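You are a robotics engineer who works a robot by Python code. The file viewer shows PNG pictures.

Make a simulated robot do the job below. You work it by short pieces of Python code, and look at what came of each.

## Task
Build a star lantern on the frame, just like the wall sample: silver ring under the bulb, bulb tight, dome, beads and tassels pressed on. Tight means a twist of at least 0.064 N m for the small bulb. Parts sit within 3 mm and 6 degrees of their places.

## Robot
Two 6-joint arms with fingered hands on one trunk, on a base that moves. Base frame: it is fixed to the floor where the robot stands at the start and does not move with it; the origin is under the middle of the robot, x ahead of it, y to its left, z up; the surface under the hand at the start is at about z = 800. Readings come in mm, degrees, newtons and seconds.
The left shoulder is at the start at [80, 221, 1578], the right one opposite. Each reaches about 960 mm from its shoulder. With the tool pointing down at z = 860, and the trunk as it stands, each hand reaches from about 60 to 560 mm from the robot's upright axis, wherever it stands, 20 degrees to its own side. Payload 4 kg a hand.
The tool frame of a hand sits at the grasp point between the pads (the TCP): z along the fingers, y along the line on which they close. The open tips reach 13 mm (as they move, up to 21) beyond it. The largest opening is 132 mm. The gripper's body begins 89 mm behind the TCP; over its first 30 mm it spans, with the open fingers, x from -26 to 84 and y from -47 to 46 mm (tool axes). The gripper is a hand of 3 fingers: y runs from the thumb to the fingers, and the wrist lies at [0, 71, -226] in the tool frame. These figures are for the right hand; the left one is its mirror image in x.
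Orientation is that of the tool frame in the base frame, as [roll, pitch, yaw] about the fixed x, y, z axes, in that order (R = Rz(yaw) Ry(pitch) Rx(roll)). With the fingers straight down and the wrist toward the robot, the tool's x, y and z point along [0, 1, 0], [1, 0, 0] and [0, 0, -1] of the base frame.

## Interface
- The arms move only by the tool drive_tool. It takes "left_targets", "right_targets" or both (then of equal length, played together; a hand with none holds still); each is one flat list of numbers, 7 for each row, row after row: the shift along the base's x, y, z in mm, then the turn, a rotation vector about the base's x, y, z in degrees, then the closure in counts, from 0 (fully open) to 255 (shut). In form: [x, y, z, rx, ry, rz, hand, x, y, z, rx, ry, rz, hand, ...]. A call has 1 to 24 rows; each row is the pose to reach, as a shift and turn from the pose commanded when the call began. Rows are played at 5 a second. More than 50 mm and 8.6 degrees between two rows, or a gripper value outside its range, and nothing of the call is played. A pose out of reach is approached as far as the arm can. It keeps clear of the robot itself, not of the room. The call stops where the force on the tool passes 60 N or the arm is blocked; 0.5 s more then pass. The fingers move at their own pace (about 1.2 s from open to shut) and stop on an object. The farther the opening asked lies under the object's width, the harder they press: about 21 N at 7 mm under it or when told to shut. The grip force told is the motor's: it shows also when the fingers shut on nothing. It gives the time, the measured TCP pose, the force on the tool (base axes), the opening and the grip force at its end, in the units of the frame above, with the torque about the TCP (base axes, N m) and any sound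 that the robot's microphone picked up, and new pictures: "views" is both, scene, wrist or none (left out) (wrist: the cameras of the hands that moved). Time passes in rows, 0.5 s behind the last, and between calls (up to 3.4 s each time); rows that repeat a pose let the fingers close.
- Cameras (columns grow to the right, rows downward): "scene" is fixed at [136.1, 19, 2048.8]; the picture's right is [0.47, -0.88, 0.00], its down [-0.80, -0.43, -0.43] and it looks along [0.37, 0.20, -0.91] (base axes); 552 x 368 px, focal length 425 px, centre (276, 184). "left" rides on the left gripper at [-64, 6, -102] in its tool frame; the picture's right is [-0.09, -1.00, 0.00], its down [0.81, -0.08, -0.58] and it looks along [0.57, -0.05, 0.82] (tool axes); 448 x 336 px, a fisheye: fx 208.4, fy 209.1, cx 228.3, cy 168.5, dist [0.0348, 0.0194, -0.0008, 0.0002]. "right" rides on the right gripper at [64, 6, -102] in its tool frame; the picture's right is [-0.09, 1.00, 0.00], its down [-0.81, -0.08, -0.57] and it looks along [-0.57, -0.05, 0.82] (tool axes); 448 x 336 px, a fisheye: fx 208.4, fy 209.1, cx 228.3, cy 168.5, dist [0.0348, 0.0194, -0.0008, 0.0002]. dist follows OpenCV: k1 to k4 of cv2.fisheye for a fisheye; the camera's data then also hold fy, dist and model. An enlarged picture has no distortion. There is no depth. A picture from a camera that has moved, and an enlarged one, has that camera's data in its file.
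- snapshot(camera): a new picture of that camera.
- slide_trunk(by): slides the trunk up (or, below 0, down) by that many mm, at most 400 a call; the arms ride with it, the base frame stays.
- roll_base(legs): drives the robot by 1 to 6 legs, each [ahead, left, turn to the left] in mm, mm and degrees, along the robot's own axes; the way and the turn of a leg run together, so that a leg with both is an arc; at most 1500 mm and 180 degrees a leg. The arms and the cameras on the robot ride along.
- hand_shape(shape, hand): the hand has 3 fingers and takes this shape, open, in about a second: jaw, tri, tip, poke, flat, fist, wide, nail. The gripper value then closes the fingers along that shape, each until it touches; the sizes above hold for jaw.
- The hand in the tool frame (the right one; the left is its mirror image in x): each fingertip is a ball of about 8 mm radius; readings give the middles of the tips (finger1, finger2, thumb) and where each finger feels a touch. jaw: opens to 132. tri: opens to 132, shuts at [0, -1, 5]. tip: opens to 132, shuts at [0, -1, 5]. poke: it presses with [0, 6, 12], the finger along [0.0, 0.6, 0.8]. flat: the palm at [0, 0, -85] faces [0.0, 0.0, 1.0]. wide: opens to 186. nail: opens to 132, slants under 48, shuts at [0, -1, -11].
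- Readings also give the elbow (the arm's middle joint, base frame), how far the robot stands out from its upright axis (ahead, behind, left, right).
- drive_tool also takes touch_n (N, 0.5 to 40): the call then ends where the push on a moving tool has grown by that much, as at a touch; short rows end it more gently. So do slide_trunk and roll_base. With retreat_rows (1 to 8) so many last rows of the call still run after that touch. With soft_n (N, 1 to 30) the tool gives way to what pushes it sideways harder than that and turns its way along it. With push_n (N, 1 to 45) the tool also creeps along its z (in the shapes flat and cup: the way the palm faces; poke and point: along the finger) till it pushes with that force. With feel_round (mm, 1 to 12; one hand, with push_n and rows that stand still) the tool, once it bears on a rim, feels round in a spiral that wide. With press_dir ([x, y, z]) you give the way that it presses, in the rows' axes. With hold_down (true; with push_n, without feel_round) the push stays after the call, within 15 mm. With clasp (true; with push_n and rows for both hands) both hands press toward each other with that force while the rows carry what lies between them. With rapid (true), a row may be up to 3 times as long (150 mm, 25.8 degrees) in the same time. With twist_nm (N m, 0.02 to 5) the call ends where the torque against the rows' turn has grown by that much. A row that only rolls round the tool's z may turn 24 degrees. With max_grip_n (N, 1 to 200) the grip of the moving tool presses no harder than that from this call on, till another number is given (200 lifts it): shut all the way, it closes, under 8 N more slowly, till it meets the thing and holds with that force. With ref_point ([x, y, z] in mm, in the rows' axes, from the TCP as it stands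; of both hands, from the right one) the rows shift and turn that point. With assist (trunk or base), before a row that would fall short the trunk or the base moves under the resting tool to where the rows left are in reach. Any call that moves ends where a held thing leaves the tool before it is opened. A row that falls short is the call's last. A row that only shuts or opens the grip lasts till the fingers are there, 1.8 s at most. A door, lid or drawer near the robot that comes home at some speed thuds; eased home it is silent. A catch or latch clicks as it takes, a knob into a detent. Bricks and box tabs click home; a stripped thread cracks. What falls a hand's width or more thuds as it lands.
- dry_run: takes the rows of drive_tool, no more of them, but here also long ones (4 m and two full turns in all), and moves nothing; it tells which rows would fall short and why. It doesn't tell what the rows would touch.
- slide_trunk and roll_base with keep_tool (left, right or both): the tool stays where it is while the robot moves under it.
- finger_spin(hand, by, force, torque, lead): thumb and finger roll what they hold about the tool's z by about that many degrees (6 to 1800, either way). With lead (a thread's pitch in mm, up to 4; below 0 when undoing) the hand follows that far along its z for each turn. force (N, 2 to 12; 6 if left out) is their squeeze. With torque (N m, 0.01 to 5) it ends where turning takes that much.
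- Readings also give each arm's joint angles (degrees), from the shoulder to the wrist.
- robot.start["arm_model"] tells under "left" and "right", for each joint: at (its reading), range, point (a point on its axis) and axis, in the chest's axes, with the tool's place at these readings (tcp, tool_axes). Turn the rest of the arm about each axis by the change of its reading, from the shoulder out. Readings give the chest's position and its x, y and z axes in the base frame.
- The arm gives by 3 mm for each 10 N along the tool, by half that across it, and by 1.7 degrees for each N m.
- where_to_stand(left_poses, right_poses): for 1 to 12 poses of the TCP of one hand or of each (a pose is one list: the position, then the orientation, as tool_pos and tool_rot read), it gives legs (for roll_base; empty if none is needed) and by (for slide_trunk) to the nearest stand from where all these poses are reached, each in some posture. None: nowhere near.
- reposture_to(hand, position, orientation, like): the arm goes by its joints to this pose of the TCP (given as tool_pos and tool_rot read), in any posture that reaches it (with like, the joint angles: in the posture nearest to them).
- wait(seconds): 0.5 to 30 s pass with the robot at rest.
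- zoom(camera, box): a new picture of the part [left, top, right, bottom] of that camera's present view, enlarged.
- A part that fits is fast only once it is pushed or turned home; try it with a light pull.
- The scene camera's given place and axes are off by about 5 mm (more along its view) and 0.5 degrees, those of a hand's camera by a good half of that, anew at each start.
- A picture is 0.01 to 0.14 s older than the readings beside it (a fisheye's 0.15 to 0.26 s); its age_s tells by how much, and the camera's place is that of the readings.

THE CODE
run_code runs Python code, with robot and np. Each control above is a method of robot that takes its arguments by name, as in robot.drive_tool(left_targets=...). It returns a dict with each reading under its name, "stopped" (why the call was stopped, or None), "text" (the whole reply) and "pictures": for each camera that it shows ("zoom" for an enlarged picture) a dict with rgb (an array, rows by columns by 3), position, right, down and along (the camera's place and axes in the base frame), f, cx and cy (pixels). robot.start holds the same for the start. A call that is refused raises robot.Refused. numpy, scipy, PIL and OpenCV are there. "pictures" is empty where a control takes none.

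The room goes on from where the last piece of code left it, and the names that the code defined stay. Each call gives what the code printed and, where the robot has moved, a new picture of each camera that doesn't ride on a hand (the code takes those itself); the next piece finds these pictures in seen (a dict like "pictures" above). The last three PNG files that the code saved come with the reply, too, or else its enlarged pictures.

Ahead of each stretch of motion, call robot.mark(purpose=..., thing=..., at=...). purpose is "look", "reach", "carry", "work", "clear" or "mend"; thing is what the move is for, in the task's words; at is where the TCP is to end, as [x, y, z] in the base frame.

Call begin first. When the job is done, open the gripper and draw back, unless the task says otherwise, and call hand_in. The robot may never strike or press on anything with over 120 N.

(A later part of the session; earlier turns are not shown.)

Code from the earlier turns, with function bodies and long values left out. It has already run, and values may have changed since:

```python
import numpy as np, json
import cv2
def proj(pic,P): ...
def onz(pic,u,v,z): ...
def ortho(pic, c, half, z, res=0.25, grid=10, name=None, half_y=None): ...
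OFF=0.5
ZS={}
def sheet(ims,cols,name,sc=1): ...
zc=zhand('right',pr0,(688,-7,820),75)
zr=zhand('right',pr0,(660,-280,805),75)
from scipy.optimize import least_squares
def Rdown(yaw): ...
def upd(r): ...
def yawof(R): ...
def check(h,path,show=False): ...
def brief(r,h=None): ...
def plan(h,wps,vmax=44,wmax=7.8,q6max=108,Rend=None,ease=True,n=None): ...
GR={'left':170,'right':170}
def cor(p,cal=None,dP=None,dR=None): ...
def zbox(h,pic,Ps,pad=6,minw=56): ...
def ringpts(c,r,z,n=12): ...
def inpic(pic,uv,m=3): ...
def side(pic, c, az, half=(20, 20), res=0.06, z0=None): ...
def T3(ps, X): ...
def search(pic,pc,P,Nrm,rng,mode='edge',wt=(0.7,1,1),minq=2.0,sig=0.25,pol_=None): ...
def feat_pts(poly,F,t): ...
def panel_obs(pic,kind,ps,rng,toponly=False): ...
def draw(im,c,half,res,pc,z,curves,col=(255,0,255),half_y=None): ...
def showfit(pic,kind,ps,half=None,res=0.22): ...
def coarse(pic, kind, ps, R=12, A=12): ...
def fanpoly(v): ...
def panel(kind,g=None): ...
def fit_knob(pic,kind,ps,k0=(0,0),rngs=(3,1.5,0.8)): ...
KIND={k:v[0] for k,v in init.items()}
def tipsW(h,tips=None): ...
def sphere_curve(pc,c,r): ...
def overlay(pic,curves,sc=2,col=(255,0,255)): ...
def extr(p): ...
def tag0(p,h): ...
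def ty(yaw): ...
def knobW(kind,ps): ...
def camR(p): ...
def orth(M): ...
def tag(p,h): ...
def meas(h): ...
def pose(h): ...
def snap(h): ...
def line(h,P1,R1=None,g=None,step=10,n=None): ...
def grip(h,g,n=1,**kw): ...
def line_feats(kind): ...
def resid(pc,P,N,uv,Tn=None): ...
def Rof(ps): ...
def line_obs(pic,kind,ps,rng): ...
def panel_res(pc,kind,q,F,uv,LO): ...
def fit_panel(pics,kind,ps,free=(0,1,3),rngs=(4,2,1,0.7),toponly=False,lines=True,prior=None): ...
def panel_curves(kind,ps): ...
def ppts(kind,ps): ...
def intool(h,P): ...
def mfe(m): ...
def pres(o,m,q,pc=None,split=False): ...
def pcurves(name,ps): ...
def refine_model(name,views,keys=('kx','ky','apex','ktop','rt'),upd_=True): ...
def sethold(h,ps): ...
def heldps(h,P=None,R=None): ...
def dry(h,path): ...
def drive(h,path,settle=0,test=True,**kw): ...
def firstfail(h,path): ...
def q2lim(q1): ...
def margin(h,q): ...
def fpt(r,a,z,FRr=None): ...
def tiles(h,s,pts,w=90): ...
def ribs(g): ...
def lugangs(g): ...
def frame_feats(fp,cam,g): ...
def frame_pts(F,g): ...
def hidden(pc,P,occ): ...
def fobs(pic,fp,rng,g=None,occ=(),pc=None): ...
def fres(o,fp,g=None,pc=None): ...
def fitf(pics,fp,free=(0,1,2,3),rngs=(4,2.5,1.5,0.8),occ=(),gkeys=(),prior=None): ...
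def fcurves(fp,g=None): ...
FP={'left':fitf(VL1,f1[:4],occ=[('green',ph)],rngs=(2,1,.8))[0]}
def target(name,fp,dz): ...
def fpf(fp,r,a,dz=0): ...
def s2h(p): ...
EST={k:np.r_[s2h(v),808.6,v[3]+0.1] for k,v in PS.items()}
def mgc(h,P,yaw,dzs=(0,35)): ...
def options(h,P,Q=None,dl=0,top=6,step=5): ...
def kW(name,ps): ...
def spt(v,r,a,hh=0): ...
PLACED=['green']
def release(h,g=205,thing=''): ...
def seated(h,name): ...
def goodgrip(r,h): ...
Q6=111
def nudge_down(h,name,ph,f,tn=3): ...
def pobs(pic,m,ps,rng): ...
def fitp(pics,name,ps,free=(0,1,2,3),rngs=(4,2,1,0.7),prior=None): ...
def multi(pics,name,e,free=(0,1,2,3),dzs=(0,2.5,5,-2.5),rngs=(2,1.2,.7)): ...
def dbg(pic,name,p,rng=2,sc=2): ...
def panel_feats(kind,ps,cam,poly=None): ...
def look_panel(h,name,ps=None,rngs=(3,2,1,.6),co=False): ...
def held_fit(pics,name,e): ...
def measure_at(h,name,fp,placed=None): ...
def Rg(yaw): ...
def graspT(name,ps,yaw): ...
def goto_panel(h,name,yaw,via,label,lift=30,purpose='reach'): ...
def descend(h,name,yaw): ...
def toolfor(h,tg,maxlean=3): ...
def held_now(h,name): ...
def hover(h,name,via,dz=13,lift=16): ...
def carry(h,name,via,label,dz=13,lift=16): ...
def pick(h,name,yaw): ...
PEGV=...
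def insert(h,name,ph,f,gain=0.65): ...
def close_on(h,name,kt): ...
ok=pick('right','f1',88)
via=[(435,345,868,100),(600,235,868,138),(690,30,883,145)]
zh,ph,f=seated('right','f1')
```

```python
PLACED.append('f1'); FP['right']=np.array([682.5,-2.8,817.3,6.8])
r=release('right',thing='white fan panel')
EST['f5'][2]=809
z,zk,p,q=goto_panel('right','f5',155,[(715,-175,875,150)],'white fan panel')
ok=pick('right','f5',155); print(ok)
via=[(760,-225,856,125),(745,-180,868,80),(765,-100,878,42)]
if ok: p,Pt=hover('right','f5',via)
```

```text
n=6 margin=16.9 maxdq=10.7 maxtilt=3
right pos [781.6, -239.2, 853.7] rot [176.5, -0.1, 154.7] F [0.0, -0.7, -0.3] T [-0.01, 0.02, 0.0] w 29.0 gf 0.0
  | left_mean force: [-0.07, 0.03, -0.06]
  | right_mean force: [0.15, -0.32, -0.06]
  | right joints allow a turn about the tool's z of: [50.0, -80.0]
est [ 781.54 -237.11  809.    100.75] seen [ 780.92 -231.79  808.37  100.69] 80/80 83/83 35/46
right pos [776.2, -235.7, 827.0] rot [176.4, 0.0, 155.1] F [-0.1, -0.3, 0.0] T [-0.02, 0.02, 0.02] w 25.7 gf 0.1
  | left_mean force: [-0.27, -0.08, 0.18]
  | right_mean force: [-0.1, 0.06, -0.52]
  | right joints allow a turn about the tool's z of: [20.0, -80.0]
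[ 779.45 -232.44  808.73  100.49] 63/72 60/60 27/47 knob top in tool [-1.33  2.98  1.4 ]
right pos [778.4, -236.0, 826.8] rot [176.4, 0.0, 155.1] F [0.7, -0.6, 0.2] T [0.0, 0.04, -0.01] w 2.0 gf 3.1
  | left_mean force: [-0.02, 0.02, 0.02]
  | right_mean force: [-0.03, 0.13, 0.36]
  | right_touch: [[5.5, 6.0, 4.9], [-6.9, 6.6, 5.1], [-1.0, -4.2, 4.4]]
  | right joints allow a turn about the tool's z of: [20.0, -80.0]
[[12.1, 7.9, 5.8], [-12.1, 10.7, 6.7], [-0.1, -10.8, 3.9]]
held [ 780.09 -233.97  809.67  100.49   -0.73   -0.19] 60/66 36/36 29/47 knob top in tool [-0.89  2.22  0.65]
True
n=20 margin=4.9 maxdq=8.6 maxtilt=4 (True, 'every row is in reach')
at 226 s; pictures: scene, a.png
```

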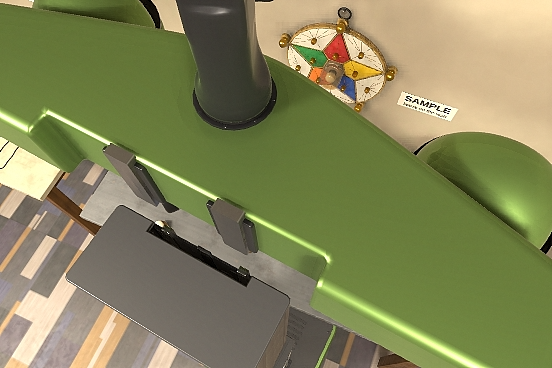

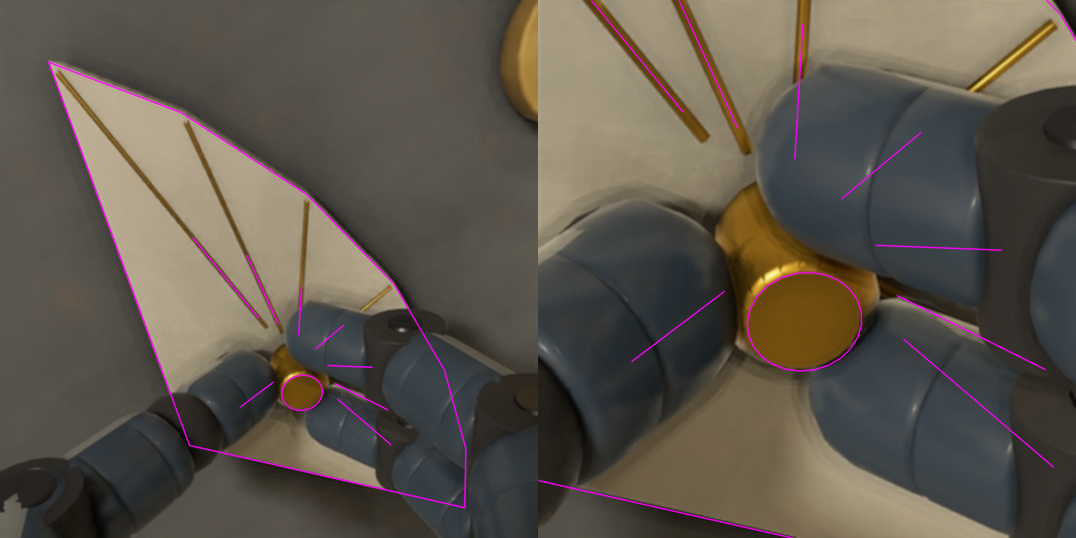

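```python
ph,f=carry('right','f5',via,'white fan panel')
```

```text
n=20 margin=4.9 maxdq=8.6 maxtilt=4 (True, 'every row is in reach')
right pos [780.6, -54.0, 847.6] rot [176.9, 0.0, 25.4] F [0.8, -0.3, -0.6] T [-0.06, -0.03, 0.01] w 1.3 gf 4.1
  | left_mean force: [0.26, -0.18, 0.31]
  | right_mean force: [0.55, -0.06, -0.75]
  | right_touch: [[5.3, 4.9, 5.2], [-6.6, 7.6, 6.1], [-1.9, -4.0, 5.3]]
  | right joints allow a turn about the tool's z of: [100.0, -240.0]
held [781.85 -55.12 830.69 -29.4    0.99  -0.4 ] 69/69 31/31 22/49 | expected [781.06 -55.62 830.19 -29.38   0.65   0.98]
frame [680.04  -1.44 814.67   7.11] 89/94 | held-target [ 2.39  1.18 16.02 -0.51]
at 231 s; pictures: scene, a.png
```

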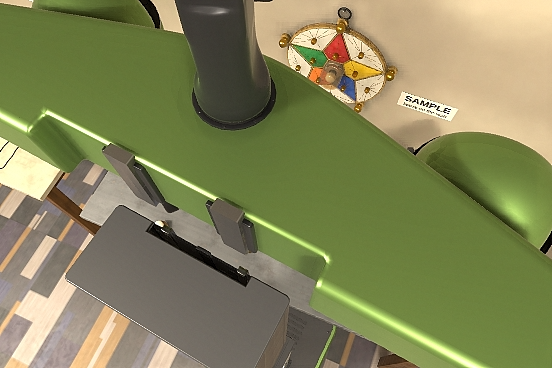

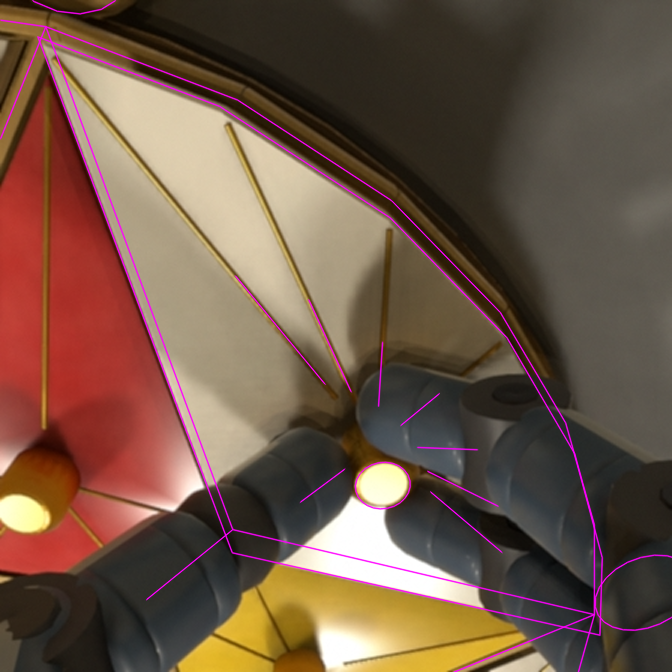

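```python
r=insert('right','f5',ph,f,gain=0.7)
zh,ph,f=seated('right','f5')
sheet([overlay(zh,pcurves('f5',ph),1.3)],1,'a.png')
```

```text
right pos [781.1, -55.3, 834.0] rot [176.5, -0.4, 26.0] F [-0.7, -0.7, 0.4] T [0.01, -0.01, -0.01] w 2.3 gf 3.5
STOPPED: stopped in row 7 (right hand): the force on the tool changed by as much as was asked; the commanded pose now lies on the row's line, as far along as the tool got
  | right_touch: [[5.7, 5.1, 4.9], [-6.8, 6.8, 4.9], [-1.3, -4.5, 5.0]]
  | right joints allow a turn about the tool's z of: [100.0, -240.0]
  | stopped in row 7 (right hand): the force on the tool changed by as much as was asked; the commanded pose now lies on the row's line, as far along as the tool got
held [781.78 -57.64 817.51 -29.26  -0.6   -0.43] 66/68 33/33 24/52 | expected [781.96 -57.46 817.01 -28.92   0.77  -1.01]
frame [681.5   -2.99 815.84   7.06] 153/170 | held-target [ 0.9   0.28  1.66 -0.32]
at 233 s; pictures: scene, a.png
```

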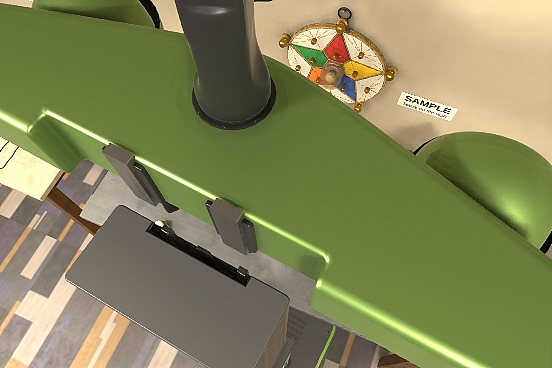

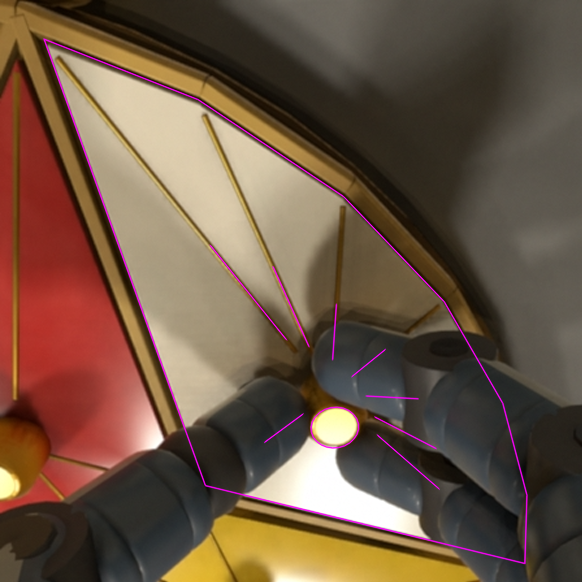

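```python
PLACED.append('f5')
# finger geometry from the present right picture
s=snap('right'); pc=cor(s); P,R=pose('right')
def toolview(pic,h,x0,name=None,res=0.25):
    pc=cor(pic); Y=np.arange(-90,90,res); Z=np.arange(-110,30,res)
    Q=np.stack(np.broadcast_arrays(np.full((1,1),x0),Y[None,:],Z[:,None]),-1)@pic['tR'].T+pic['tP']
    uv=proj(pc,Q).astype(np.float32); im=np.ascontiguousarray(cv2.remap(pic['rgb'].astype(np.uint8),uv[...,0]-OFF,uv[...,1]-OFF,cv2.INTER_CUBIC))
    for y in range(-80,90,20): cv2.line(im,(int((y+90)/res),0),(int((y+90)/res),im.shape[0]),(0,200,200),1); cv2.putText(im,str(y),(int((y+90)/res)+2,12),0,0.4,(255,255,255),1)
    for z in range(-100,30,20): cv2.line(im,(0,int((z+110)/res)),(im.shape[1],int((z+110)/res)),(0,200,200),1); cv2.putText(im,str(z),(2,int((z+110)/res)-2),0,0.4,(255,255,255),1)
    return im
sl=snap('left')
sheet([toolview(sl,'left',0),toolview(sl,'left',-12)],2,'a.png')
zr_t=tag(zr,'right')
sheet([ortho(ZS['ring'],(658,-280),30,813,res=0.1),ortho(cor(zr_t),(646,-268),30,810,res=0.1)],2,'b.png')
zsock,fs_,_=PEGV[2]; zs0=tag(zc,'right')
sheet([ortho(cor(zsock),fs_[:2],35,fs_[2]+6,res=0.12),side(zsock,[*fs_[:2],fs_[2]+8],0,half=(35,35),res=0.12)],2,'c.png'); print(fs_,cor(zsock)['position'],cor(zr_t)['position'])
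```

```text
[684.86  -3.8  817.26   6.72] [560.44 -80.9  943.09] [ 571.    108.01 1106.8 ]
at 233 s; pictures: a.png, b.png, c.png
```

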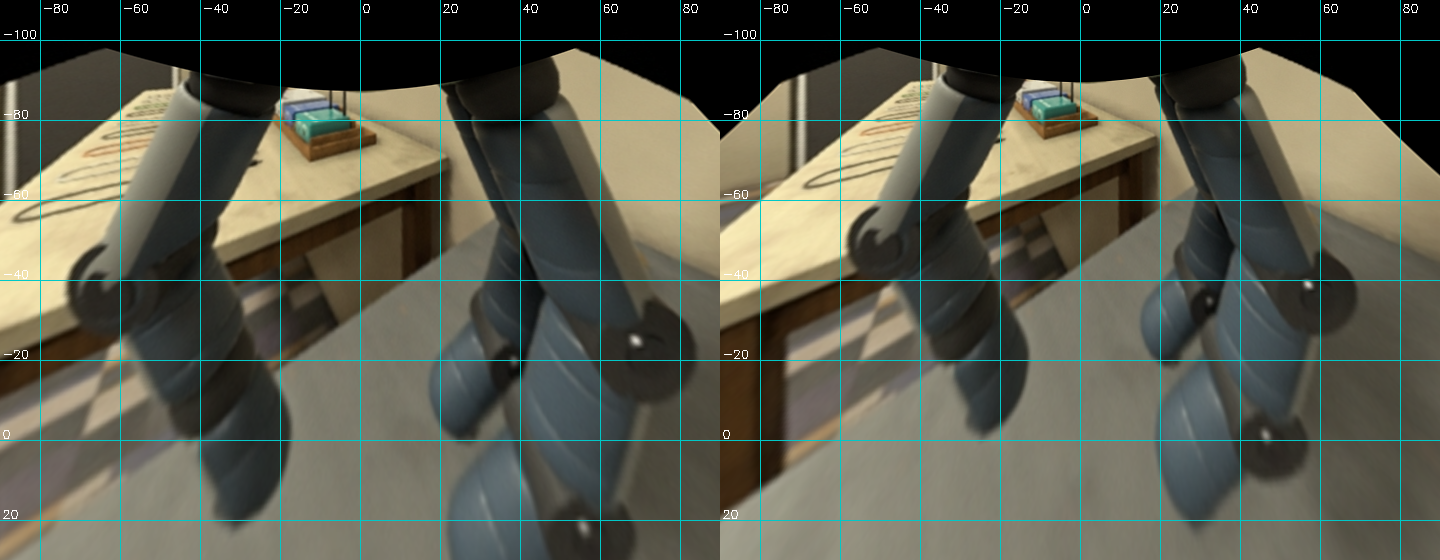

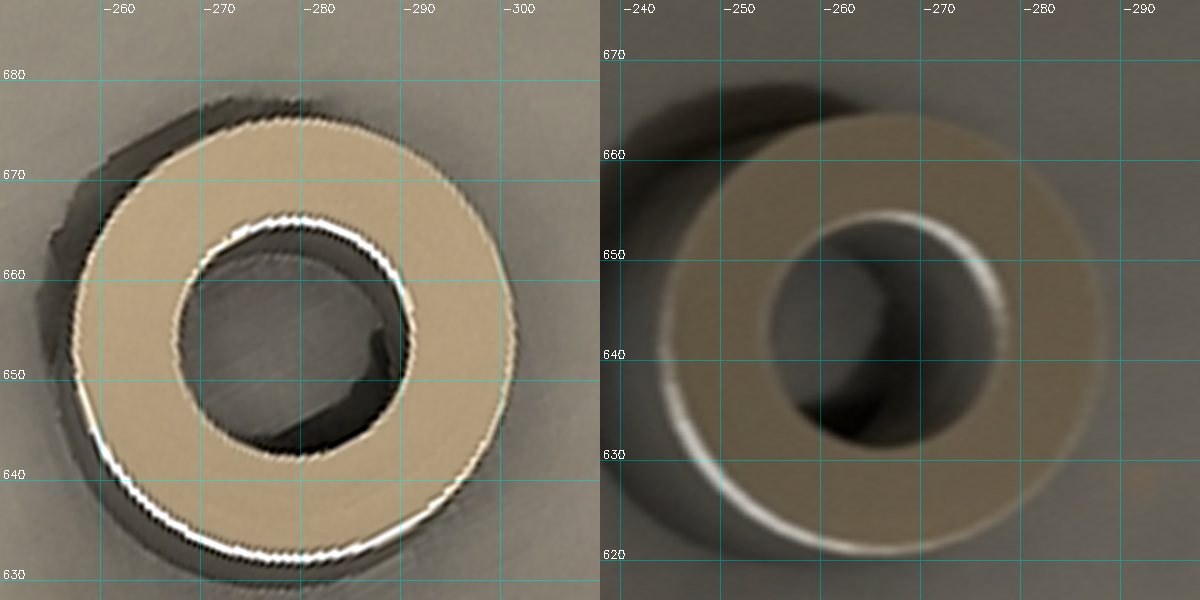

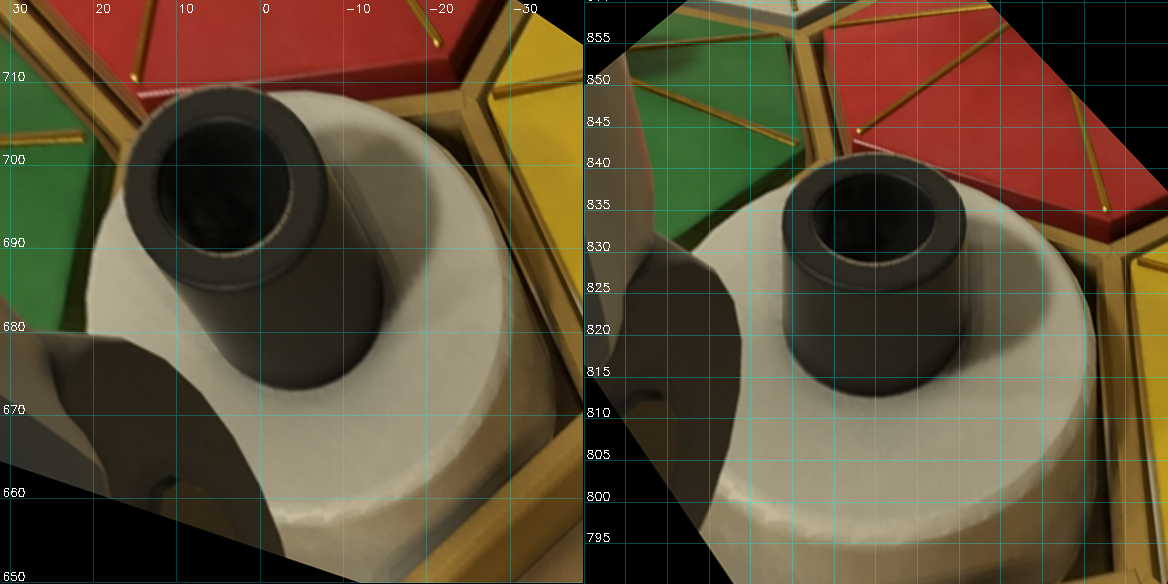

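```python
r=release('right',thing='white fan panel')
RING=np.array([644,-267.,810]); P,R=pose('right')
robot.mark(purpose='reach',thing='silver ring',at=[644,-267,818])
p=plan('right',[(P[0],P[1],P[2]+28,yawof(R),205),(740,-130,882,12,150),(RING[0],RING[1],872,-10,60)],q6max=Q6); print(check('right',p))
r=drive('right',p); brief(r,'right')
r=upd(robot.hand_shape(shape='nail',hand='right')); GR['right']=0; print(r['right_fingertips'])
s=snap('right')
def circ_obs(pic,c,rad,rng,n=48,sel=None,minq=2.0,wt=(0.7,1,1),sig=0.2,pol_=None):
    pc=cor(pic); a=np.linspace(0,2*np.pi,n,endpoint=False); N=np.c_[np.cos(a),np.sin(a),0*a]; P=np.array(c)+rad*N
    far=((P-pc['position'])*N).sum(1)>0
    k={'far':far,'near':~far,None:np.ones(n,bool)}[sel]
    if not k.any(): return N[k],np.zeros((0,2))
    off,ok,uv,_,_=search(pic,pc,P[k],N[k],rng,minq=minq,wt=wt,sig=sig,pol_=pol_); return N[k][ok],uv[ok]
def fit_circs(pics,c,circs,free=(0,1,2),rngs=(4,2.5,1.5,.7),**kw):
    """circs: list of (radius, dz, sel)"""
    c=np.array(c,float); free=list(free)
    for rng in rngs:
        ob=[(cor(p),rad,dz)+circ_obs(p,c+[0,0,dz],rad,rng,sel=sel,**kw) for p in pics for rad,dz,sel in circs]; c0=c.copy()
        def f(v):
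            q=c.copy(); q[free]=v
            return np.concatenate([resid(pc,q+[0,0,dz]+rad*N,N,uv) for pc,rad,dz,N,uv in ob if len(N)]+[(q-c0)*0.03])
        s=least_squares(f,c[free],loss='cauchy',f_scale=max(0.15,rng/6)); c[free]=s.x
    return c,'%d/%d'%((np.abs(s.fun[:-3])<0.25).sum(),len(s.fun)-3)
def ccurves(c,circs):
    out=[]
    for rad,dz,_ in circs: k=ringpts(c,rad,c[2]+dz,48); out.append(np.r_[k,k[:1]])
    return out
RC=[(22,0,None),(11.7,0,None),(22,-8,'near')]
z=zbox('right',s,ringpts(RING,26,810))
c,q=fit_circs([z],RING,RC[:2],rngs=(5,4,2.5,1.5,.7)); print(c,q); RING=c
sheet([overlay(z,ccurves(c,RC),1.5),overlay(s,[],1.5)],2,'a.png')
```

```text
n=8 margin=15.2 maxdq=9.5 maxtilt=4
right pos [641.2, -268.2, 872.0] rot [-179.9, 0.2, -9.8] F [0.0, -0.9, -0.1] T [0.02, 0.03, -0.04] w 101.9 gf 0.1
  | right joints allow a turn about the tool's z of: [110.0, -50.0]
[[11.8, 74.2, 5.2], [-11.9, 74.0, 4.8], [-0.5, -74.8, 3.7]]
[ 643.42 -265.97  807.08] 76/87
at 238 s; pictures: scene, a.png
```

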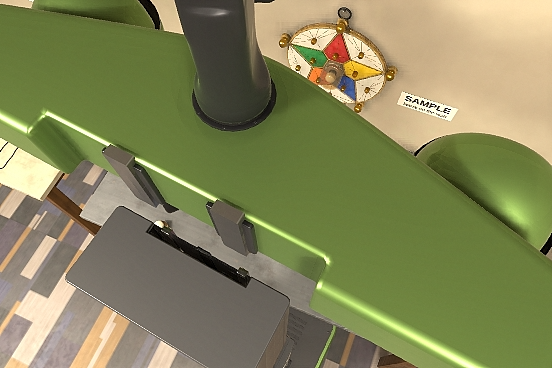

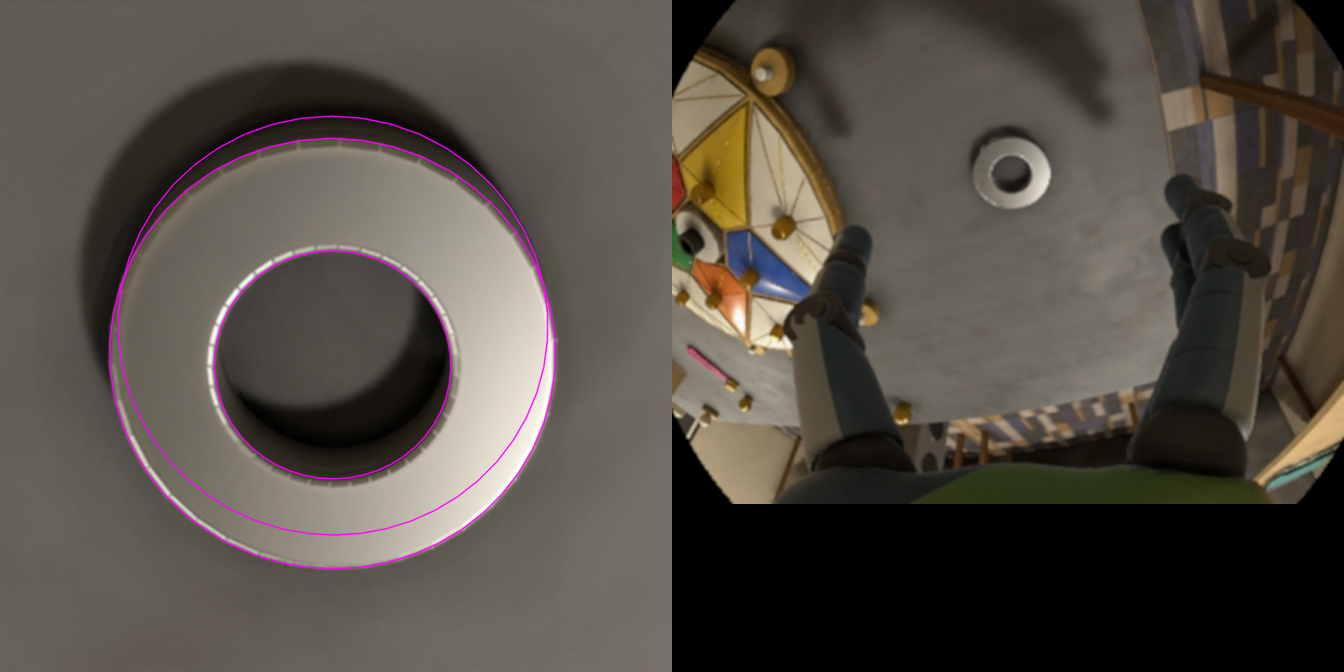

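```python
T=RING-0.8*ty(-10); P,R=pose('right')
p=line('right',[T[0],T[1],826],Rdown(-10),g=146,n=5)
r=drive('right',p); brief(r,'right')
r=drive('right',line('right',[T[0],T[1],812],step=3),settle=2,touch_n=2.5); brief(r,'right'); print(r['right_fingertips'])
upd(robot.wait(seconds=0.5))
s=snap('right'); z=zbox('right',s,ringpts(RING,36,810))
c,q=fit_circs([z],RING,RC[:2],rngs=(4,2.5,1.5,.7)); print(c,q,intool('right',c)); RING=c
sheet([overlay(z,ccurves(c,RC[:2]),1.4)],1,'a.png')
```

```text
right pos [643.7, -265.5, 826.0] rot [-179.7, 0.0, -10.4] F [1.1, -1.0, 0.1] T [-0.02, 0.0, -0.04] w 61.4 gf 3.2
  | right joints allow a turn about the tool's z of: [110.0, -240.0]
right pos [644.0, -264.6, 811.9] rot [-179.7, 0.0, -10.4] F [0.4, -0.1, 0.0] T [0.02, -0.03, 0.03] w 56.4 gf 0.0
  | left_mean force: [0.06, 0.33, 0.16]
  | right_mean force: [-0.09, -0.26, -0.2]
  | right joints allow a turn about the tool's z of: [100.0, -240.0]
[[11.8, 34.2, -4.9], [-12.3, 35.1, -4.7], [0.2, -36.4, -5.8]]
[ 643.86 -263.73  806.67] 66/86 [-2.37  0.6   5.13]
at 242 s; pictures: scene, a.png
```

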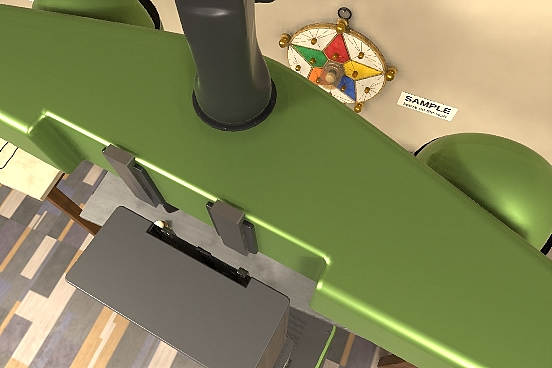

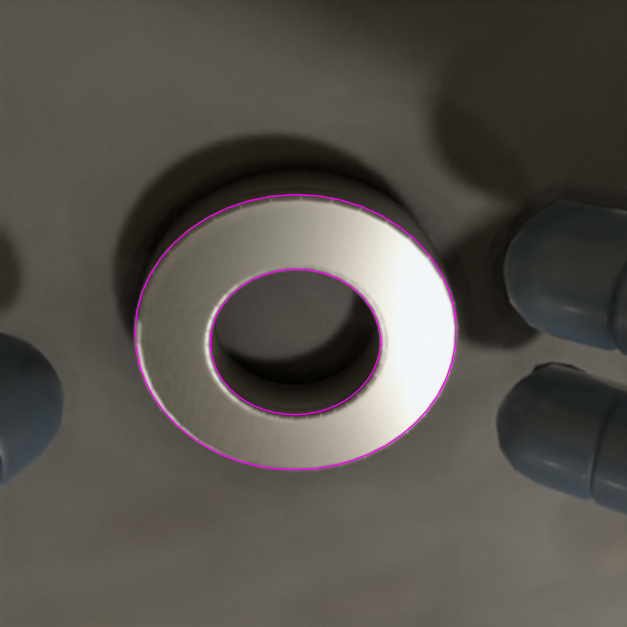

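```python
P,R=pose('right'); P1=P+R@np.array([-1.6,0,0])
r=drive('right',line('right',[P1[0],P1[1],801],step=2.2),settle=2,touch_n=2.5); brief(r,'right')
if r['stopped']:
    r=grip('right',255,4,max_grip_n=6,push_n=3); brief(r,'right'); print(r['right_fingertips'])
    s=snap('right'); z=zbox('right',s,ringpts(RING,36,810))
    c,q=fit_circs([z],RING,RC[:2],rngs=(4,2.5,1.5,.7)); print(c,q,intool('right',c)); RING=c
    sheet([overlay(z,ccurves(c,RC[:2]),1.4)],1,'a.png')
```

```text
right pos [645.1, -265.7, 804.3] rot [-179.7, 0.1, -10.4] F [0.4, 0.0, 0.1] T [-0.04, 0.0, -0.02] w 56.4 gf 0.1
STOPPED: stopped in row 6 (right hand): the force on the tool changed by as much as was asked; the commanded pose now lies on the row's line, as far along as the tool got
  | right joints allow a turn about the tool's z of: [100.0, -240.0]
  | stopped in row 6 (right hand): the force on the tool changed by as much as was asked; the commanded pose now lies on the row's line, as far along as the tool got
right pos [642.5, -263.9, 803.1] rot [-179.7, 0.0, -10.4] F [-0.8, 0.1, 3.1] T [0.04, -0.01, -0.01] w 30.1 gf 6.0
  | left_mean force: [0.13, -0.03, 0.03]
  | right_mean force: [-0.36, -0.41, 1.96]
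  | right_touch: [[6.9, 18.5, -3.1], [-7.0, 18.4, -3.3], [2.3, -23.2, -1.6]]
  | right joints allow a turn about the tool's z of: [100.0, -230.0]
[[12.1, 22.6, -9.8], [-11.8, 22.5, -10.1], [0.8, -24.5, -11.6]]
[ 643.55 -261.4   806.54] 59/75 [-0.21 -2.59 -3.54]
at 246 s; pictures: scene, a.png
```

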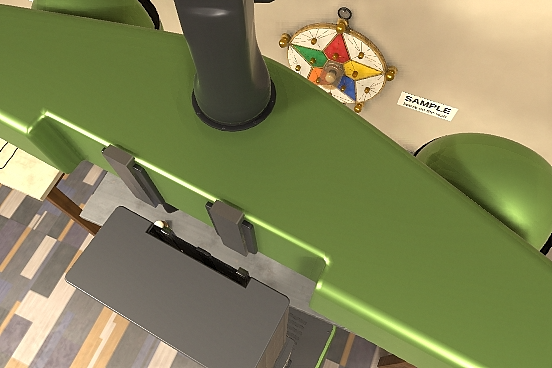

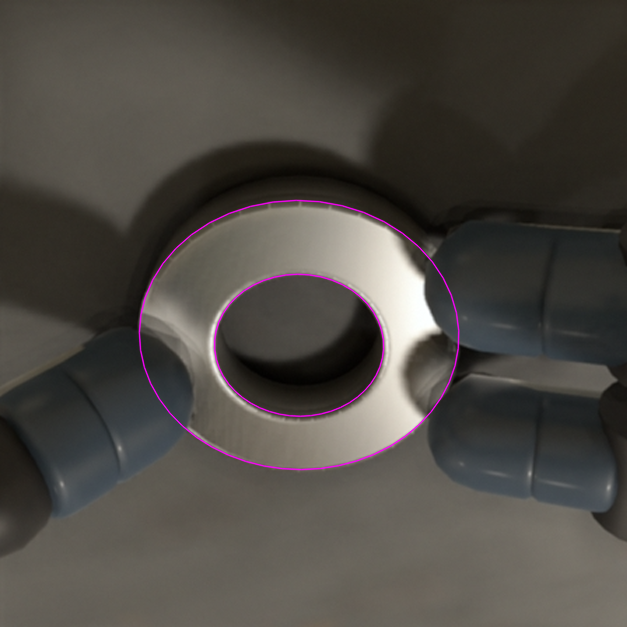

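```python
RH=intool('right',RING); P,R=pose('right')
fp=FP['right']; SOCK=np.array([fp[0],fp[1],fp[2]+16.3])
Pt=SOCK+[0,0,8+7]-R@RH
robot.mark(purpose='carry',thing='silver ring',at=(Pt-[0,0,20]).tolist())
p=line('right',P+[0,0,16],step=8); r=drive('right',p); brief(r,'right')
if not r['stopped']:
    P,R=pose('right'); y0=yawof(R)
    p=plan('right',[(P[0]+3,P[1]+25,850,y0,255),(670,-90,866,y0,255),(Pt[0],Pt[1],Pt[2]+10,y0,255),(*Pt,y0,255)],Rend=R,vmax=32); print(check('right',p))
    r=drive('right',p,settle=3); brief(r,'right')
s=snap('right'); P,R=pose('right'); e=P+R@RH
z=zbox('right',s,np.r_[ringpts(e,28,e[2]),ringpts(SOCK,26,SOCK[2]-13)])
c,q=fit_circs([z],e,RC[:2],rngs=(2.5,1.5,.7)); print(e,c,q)
V=tiles('right',s,[fpf(fp,147,a) for a in range(0,360,24)]+[fpf(fp,69,a) for a in range(36,360,72)],100)[:14]
f,q2=fitf(V,fp[:4],occ=[(n,target(n,fp,1)) for n in PLACED],rngs=(5,4,2.5,1.5,.8)); print(f,q2,'ring-socket',c-f[:3]-[0,0,16.3])
SC=[(10.8,16.3,None),(7,16.3,None),(10.8,3.5,None),(25.5,3.5,None)]
sheet([overlay(z,ccurves(c,RC[:2])+ccurves(f[:3],SC),1.6),overlay(s,[],1.6)],2,'a.png')
```

```text
right pos [642.8, -264.1, 820.3] rot [-179.7, 0.0, -10.4] F [0.1, 0.1, -0.1] T [0.02, 0.0, 0.0] w 30.2 gf 6.1
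  | right_touch: [[7.0, 19.2, -2.9], [-7.1, 19.5, -3.4], [2.4, -22.1, -2.0]]
  | right joints allow a turn about the tool's z of: [110.0, -240.0]
n=11 margin=19.9 maxdq=7.2 maxtilt=0
right pos [677.6, -3.1, 842.1] rot [-179.8, 0.0, -10.4] F [1.1, -0.7, 0.8] T [-0.02, 0.01, -0.02] w 30.2 gf 6.0
  | left_mean force: [-0.17, -0.07, 0.19]
  | right_mean force: [-0.15, 0.15, -0.45]
  | right_touch: [[6.2, 19.1, -2.8], [-6.8, 18.2, -3.4], [2.8, -23.1, -2.1]]
  | right joints allow a turn about the tool's z of: [60.0, -280.0]
[678.22   0.17 846.06] [678.82   0.18 847.27] 54/82
[681.99  -3.2  817.01   6.75] 391/471 ring-socket [-3.18  3.37 13.96]
at 250 s; pictures: scene, a.png
```

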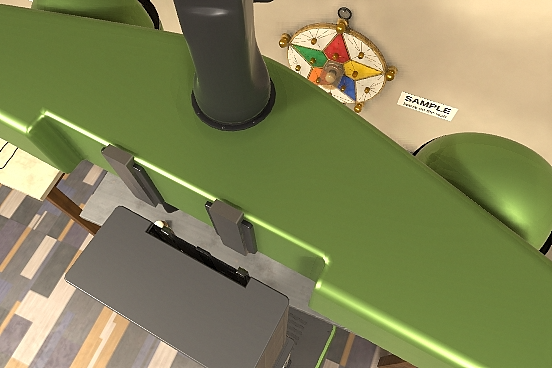

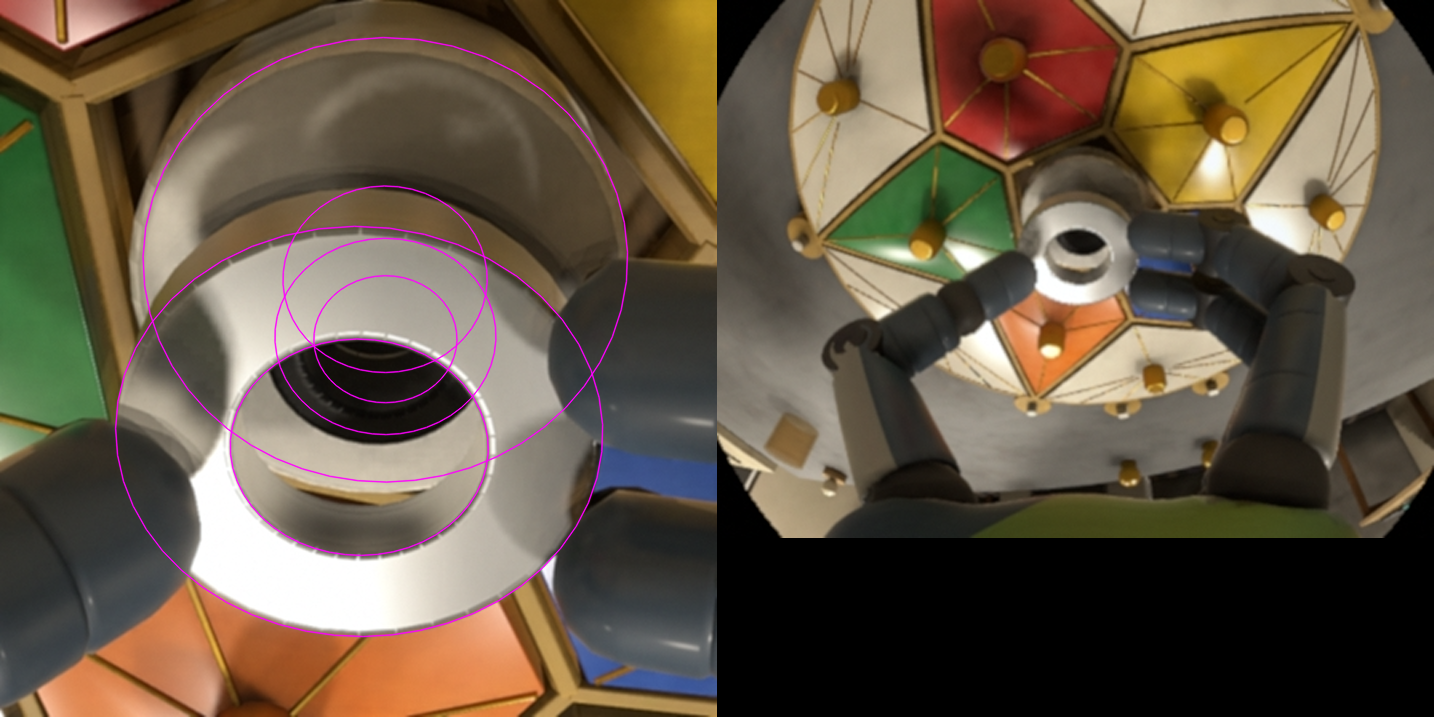

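```python
def socket_fit(z,c0,ringc=None):
    c=np.array(c0,float); pc=cor(z)
    circs=[(10.8,16.3,'far'),(25.7,3.0,'far')]
    for rng in(2.5,1.5,.8):
        ob=[]
        for rad,dz,sel in circs:
            N,uv=circ_obs(z,c+[0,0,dz],rad,rng,n=96,sel=sel,minq=6,pol_=(1,0,0) if rad<12 else (-1,0,0))
            if ringc is not None and len(N):
                Q=np.array([onz(pc,u,v,ringc[2]) for u,v in uv]); rr=np.linalg.norm(Q[:,:2]-ringc[:2],axis=1)
                Q2=np.array([onz(pc,u,v,ringc[2]-8) for u,v in uv]); r2=np.linalg.norm(Q2[:,:2]-ringc[:2],axis=1)
                k=((rr<10.8)&(r2<10.8))|((rr>23)&(r2>23)); N,uv=N[k],uv[k]
            ob.append((rad,dz,N,uv))
        c0=c.copy()
        f=lambda v:np.concatenate([resid(pc,np.r_[v,c[2]+dz]+rad*N,N,uv) for rad,dz,N,uv in ob if len(N)]+[(v-c0[:2])*0.03])
        s=least_squares(f,c[:2],loss='cauchy',f_scale=0.25); c[:2]=s.x
    return c,[len(o[2]) for o in ob],float(np.median(np.abs(s.fun)))
sc_,n_,m_=socket_fit(z,f[:3]+[-0.8,1.1,0],c); print(sc_,n_,m_,'ring-socket',c-sc_-[0,0,16.3])
d=c-sc_-[0,0,16.3]; P,R=pose('right'); RH=intool('right',c)
P1=P-[0.8*d[0],0.8*d[1],d[2]-10.5]
r=drive('right',line('right',P1,n=2),settle=4); brief(r,'right')
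def ring_look():
    s=snap('right'); P,R=pose('right'); e=P+R@RH
    z=zbox('right',s,np.r_[ringpts(e,28,e[2]),ringpts(sc_,27,sc_[2]+3)])
    c,q=fit_circs([z],e,RC[:2],free=(0,1),rngs=(2.5,1.5,.7))
    V=tiles('right',s,[fpf(fp,147,a) for a in range(0,360,24)]+[fpf(fp,69,a) for a in range(36,360,72)],100)[:14]
    f,q2=fitf(V,fp[:4],occ=[(n,target(n,fp,1)) for n in PLACED],rngs=(5,4,2.5,1.5,.8))
    s2,n_,m_=socket_fit(z,f[:3]+[-0.8,1.1,0],c); print(c,q,f,q2,s2,n_,m_,'ring-socket',c-s2-[0,0,16.3])
    sheet([overlay(z,ccurves(c,RC[:2])+ccurves(s2,SC),1.6)],1,'a.png'); return c,s2
c,sc_=ring_look()
```

```text
[681.02  -2.01 817.01] [34, 16] 0.10486365561910314 ring-socket [-2.21  2.19 13.96]
right pos [681.9, -6.2, 838.7] rot [-179.8, 0.0, -10.4] F [0.2, -0.1, -1.1] T [-0.01, -0.01, 0.0] w 30.2 gf 5.9
  | left_mean force: [0.16, 0.01, -0.04]
  | right_mean force: [-0.05, 0.18, -0.35]
  | right_touch: [[6.9, 18.8, -3.5], [-7.4, 18.5, -2.9], [3.4, -22.5, -2.4]]
  | right joints allow a turn about the tool's z of: [60.0, -280.0]
[682.09  -1.98 843.25] 62/82 [682.62  -2.58 816.53   6.8 ] 373/430 [681.52  -1.54 816.53] [42, 5] 0.06638034610263918 ring-socket [ 0.58 -0.44 10.43]
at 251 s; pictures: scene, a.png
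```

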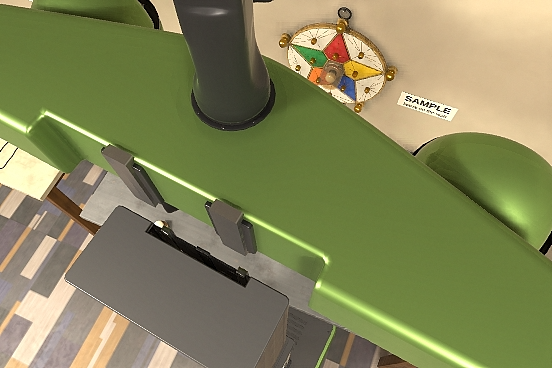

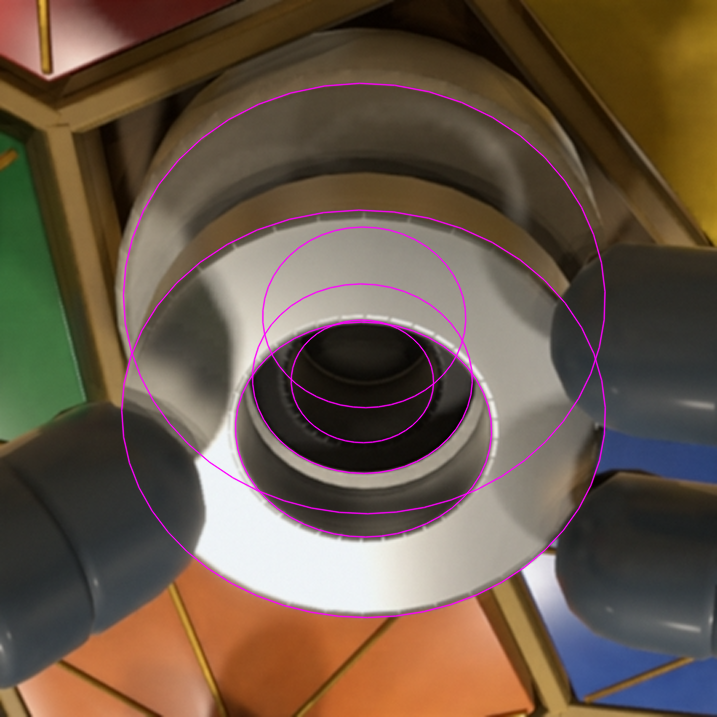

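```python
P,R=pose('right'); d=c-sc_-[0,0,16.3]; P1=P-[0.6*d[0],0.6*d[1],19]
path=[(np.r_[P1[:2],P[2]-dz],R,255) for dz in(0.5,3,6,9,12,14.5,17,19)]
r=drive('right',path,settle=1,touch_n=3); brief(r,'right')
upd(robot.wait(seconds=0.5)); c,sc_=ring_look()
```

```text
right pos [681.6, -5.0, 827.2] rot [-179.7, 0.1, -10.4] F [0.2, -0.7, 0.1] T [0.04, 0.01, 0.03] w 30.9 gf 6.2
STOPPED: stopped in row 8 (right hand): the force on the tool changed by as much as was asked; the commanded pose now lies on the row's line, as far along as the tool got
  | right_touch: [[7.4, 18.2, -4.3], [-6.5, 18.2, -3.3], [2.6, -23.0, -1.8]]
  | right joints allow a turn about the tool's z of: [60.0, -280.0]
  | stopped in row 8 (right hand): the force on the tool changed by as much as was asked; the commanded pose now lies on the row's line, as far along as the tool got
[681.45  -1.84 831.84] 40/63 [682.36  -3.07 817.4    6.8 ] 286/376 [682.47  -1.64 817.4 ] [0, 9] 0.027712894973777616 ring-socket [-1.02 -0.2  -1.86]
at 254 s; pictures: scene, a.png
```

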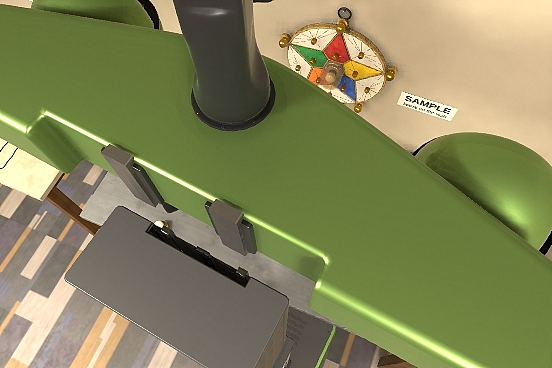

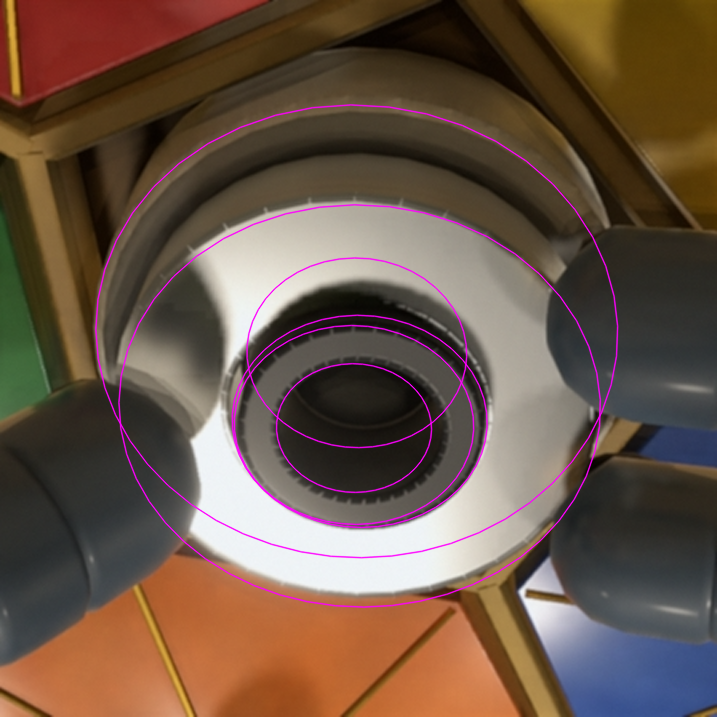

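```python
P,R=pose('right'); robot.mark(purpose='clear',thing='silver ring',at=[600,-230,900])
r=drive('right',[(P+[0,0,1],R,190),(P+[0,0,3],R,168),(P+[0,0,5],R,160),(P+[0,0,22],R,150),(P+[0,-8,45],R,130),(P+[0,-22,62],R,100)],settle=3); brief(r,'right')
s=snap('right'); z=zbox('right',s,ringpts(sc_,32,826))
V=tiles('right',s,[fpf(fp,147,a) for a in range(0,360,24)]+[fpf(fp,69,a) for a in range(36,360,72)],100)[:14]
f,q2=fitf(V,fp[:4],occ=[(n,target(n,fp,1)) for n in PLACED],rngs=(5,4,2.5,1.5,.8)); print(f,q2)
c,q=fit_circs([z],f[:3]+[-0.8,1,11.5],RC[:1],rngs=(3,2.5,1.5,.7)); print(c-f[:3],q)
for n in PLACED:
    tg=target(n,f,0); uv=proj(cor(s),ppts(KIND[n],tg))
    if (uv[:,1]>0).mean()<0.5: continue
    z_=zbox('right',s,ppts(KIND[n],tg)); pp,qq=fitp([z_],n,tg,free=range(6),rngs=(1.5,1,.6)); print(n,pp-np.r_[tg,0,0],qq)
sheet([overlay(z,ccurves(c,RC[:1]),1.5),overlay(s,[],1.8)],2,'a.png')
```

```text
right pos [682.7, -28.1, 889.0] rot [-179.7, 0.0, -10.4] F [-0.6, -0.2, -0.6] T [0.04, 0.02, -0.02] w 82.5 gf 0.0
  | left_mean force: [0.34, 0.12, -0.39]
  | right_mean force: [-0.41, -0.49, 0.32]
  | right joints allow a turn about the tool's z of: [60.0, -70.0]
[683.53  -3.26 816.12   6.75] 301/418
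[-1.71  1.64 10.69] 40/46
green [-0.2   1.35 -0.94  0.04  0.32  0.2 ] 75/76 40/40 7/20
f4 [ 0.54  0.78 -0.3   0.05 -0.4  -0.11] 81/95 33/37 0/0
f3 [-0.24  1.11  0.33  0.34 -0.24 -0.05] 111/117 54/68 2/11
red [ 0.91  0.8  -0.19  0.23  0.    0.13] 75/75 42/42 28/28
yellow [-0.26  1.17  1.09  0.86 -1.22  0.13] 81/81 45/45 8/24
orange [ 0.3   0.6  -0.26  1.27 -0.15  0.66] 85/101 44/44 6/12
f2 [-0.73  0.2   0.26  0.55 -0.52  0.5 ] 112/132 50/67 9/21
blue [ 0.93  0.43  0.74  0.65 -0.89  0.61] 70/78 39/43 15/19
f1 [ 0.33  0.71  1.33  0.19 -0.65 -0.23] 70/72 39/42 11/14
at 256 s; pictures: scene, a.png
```

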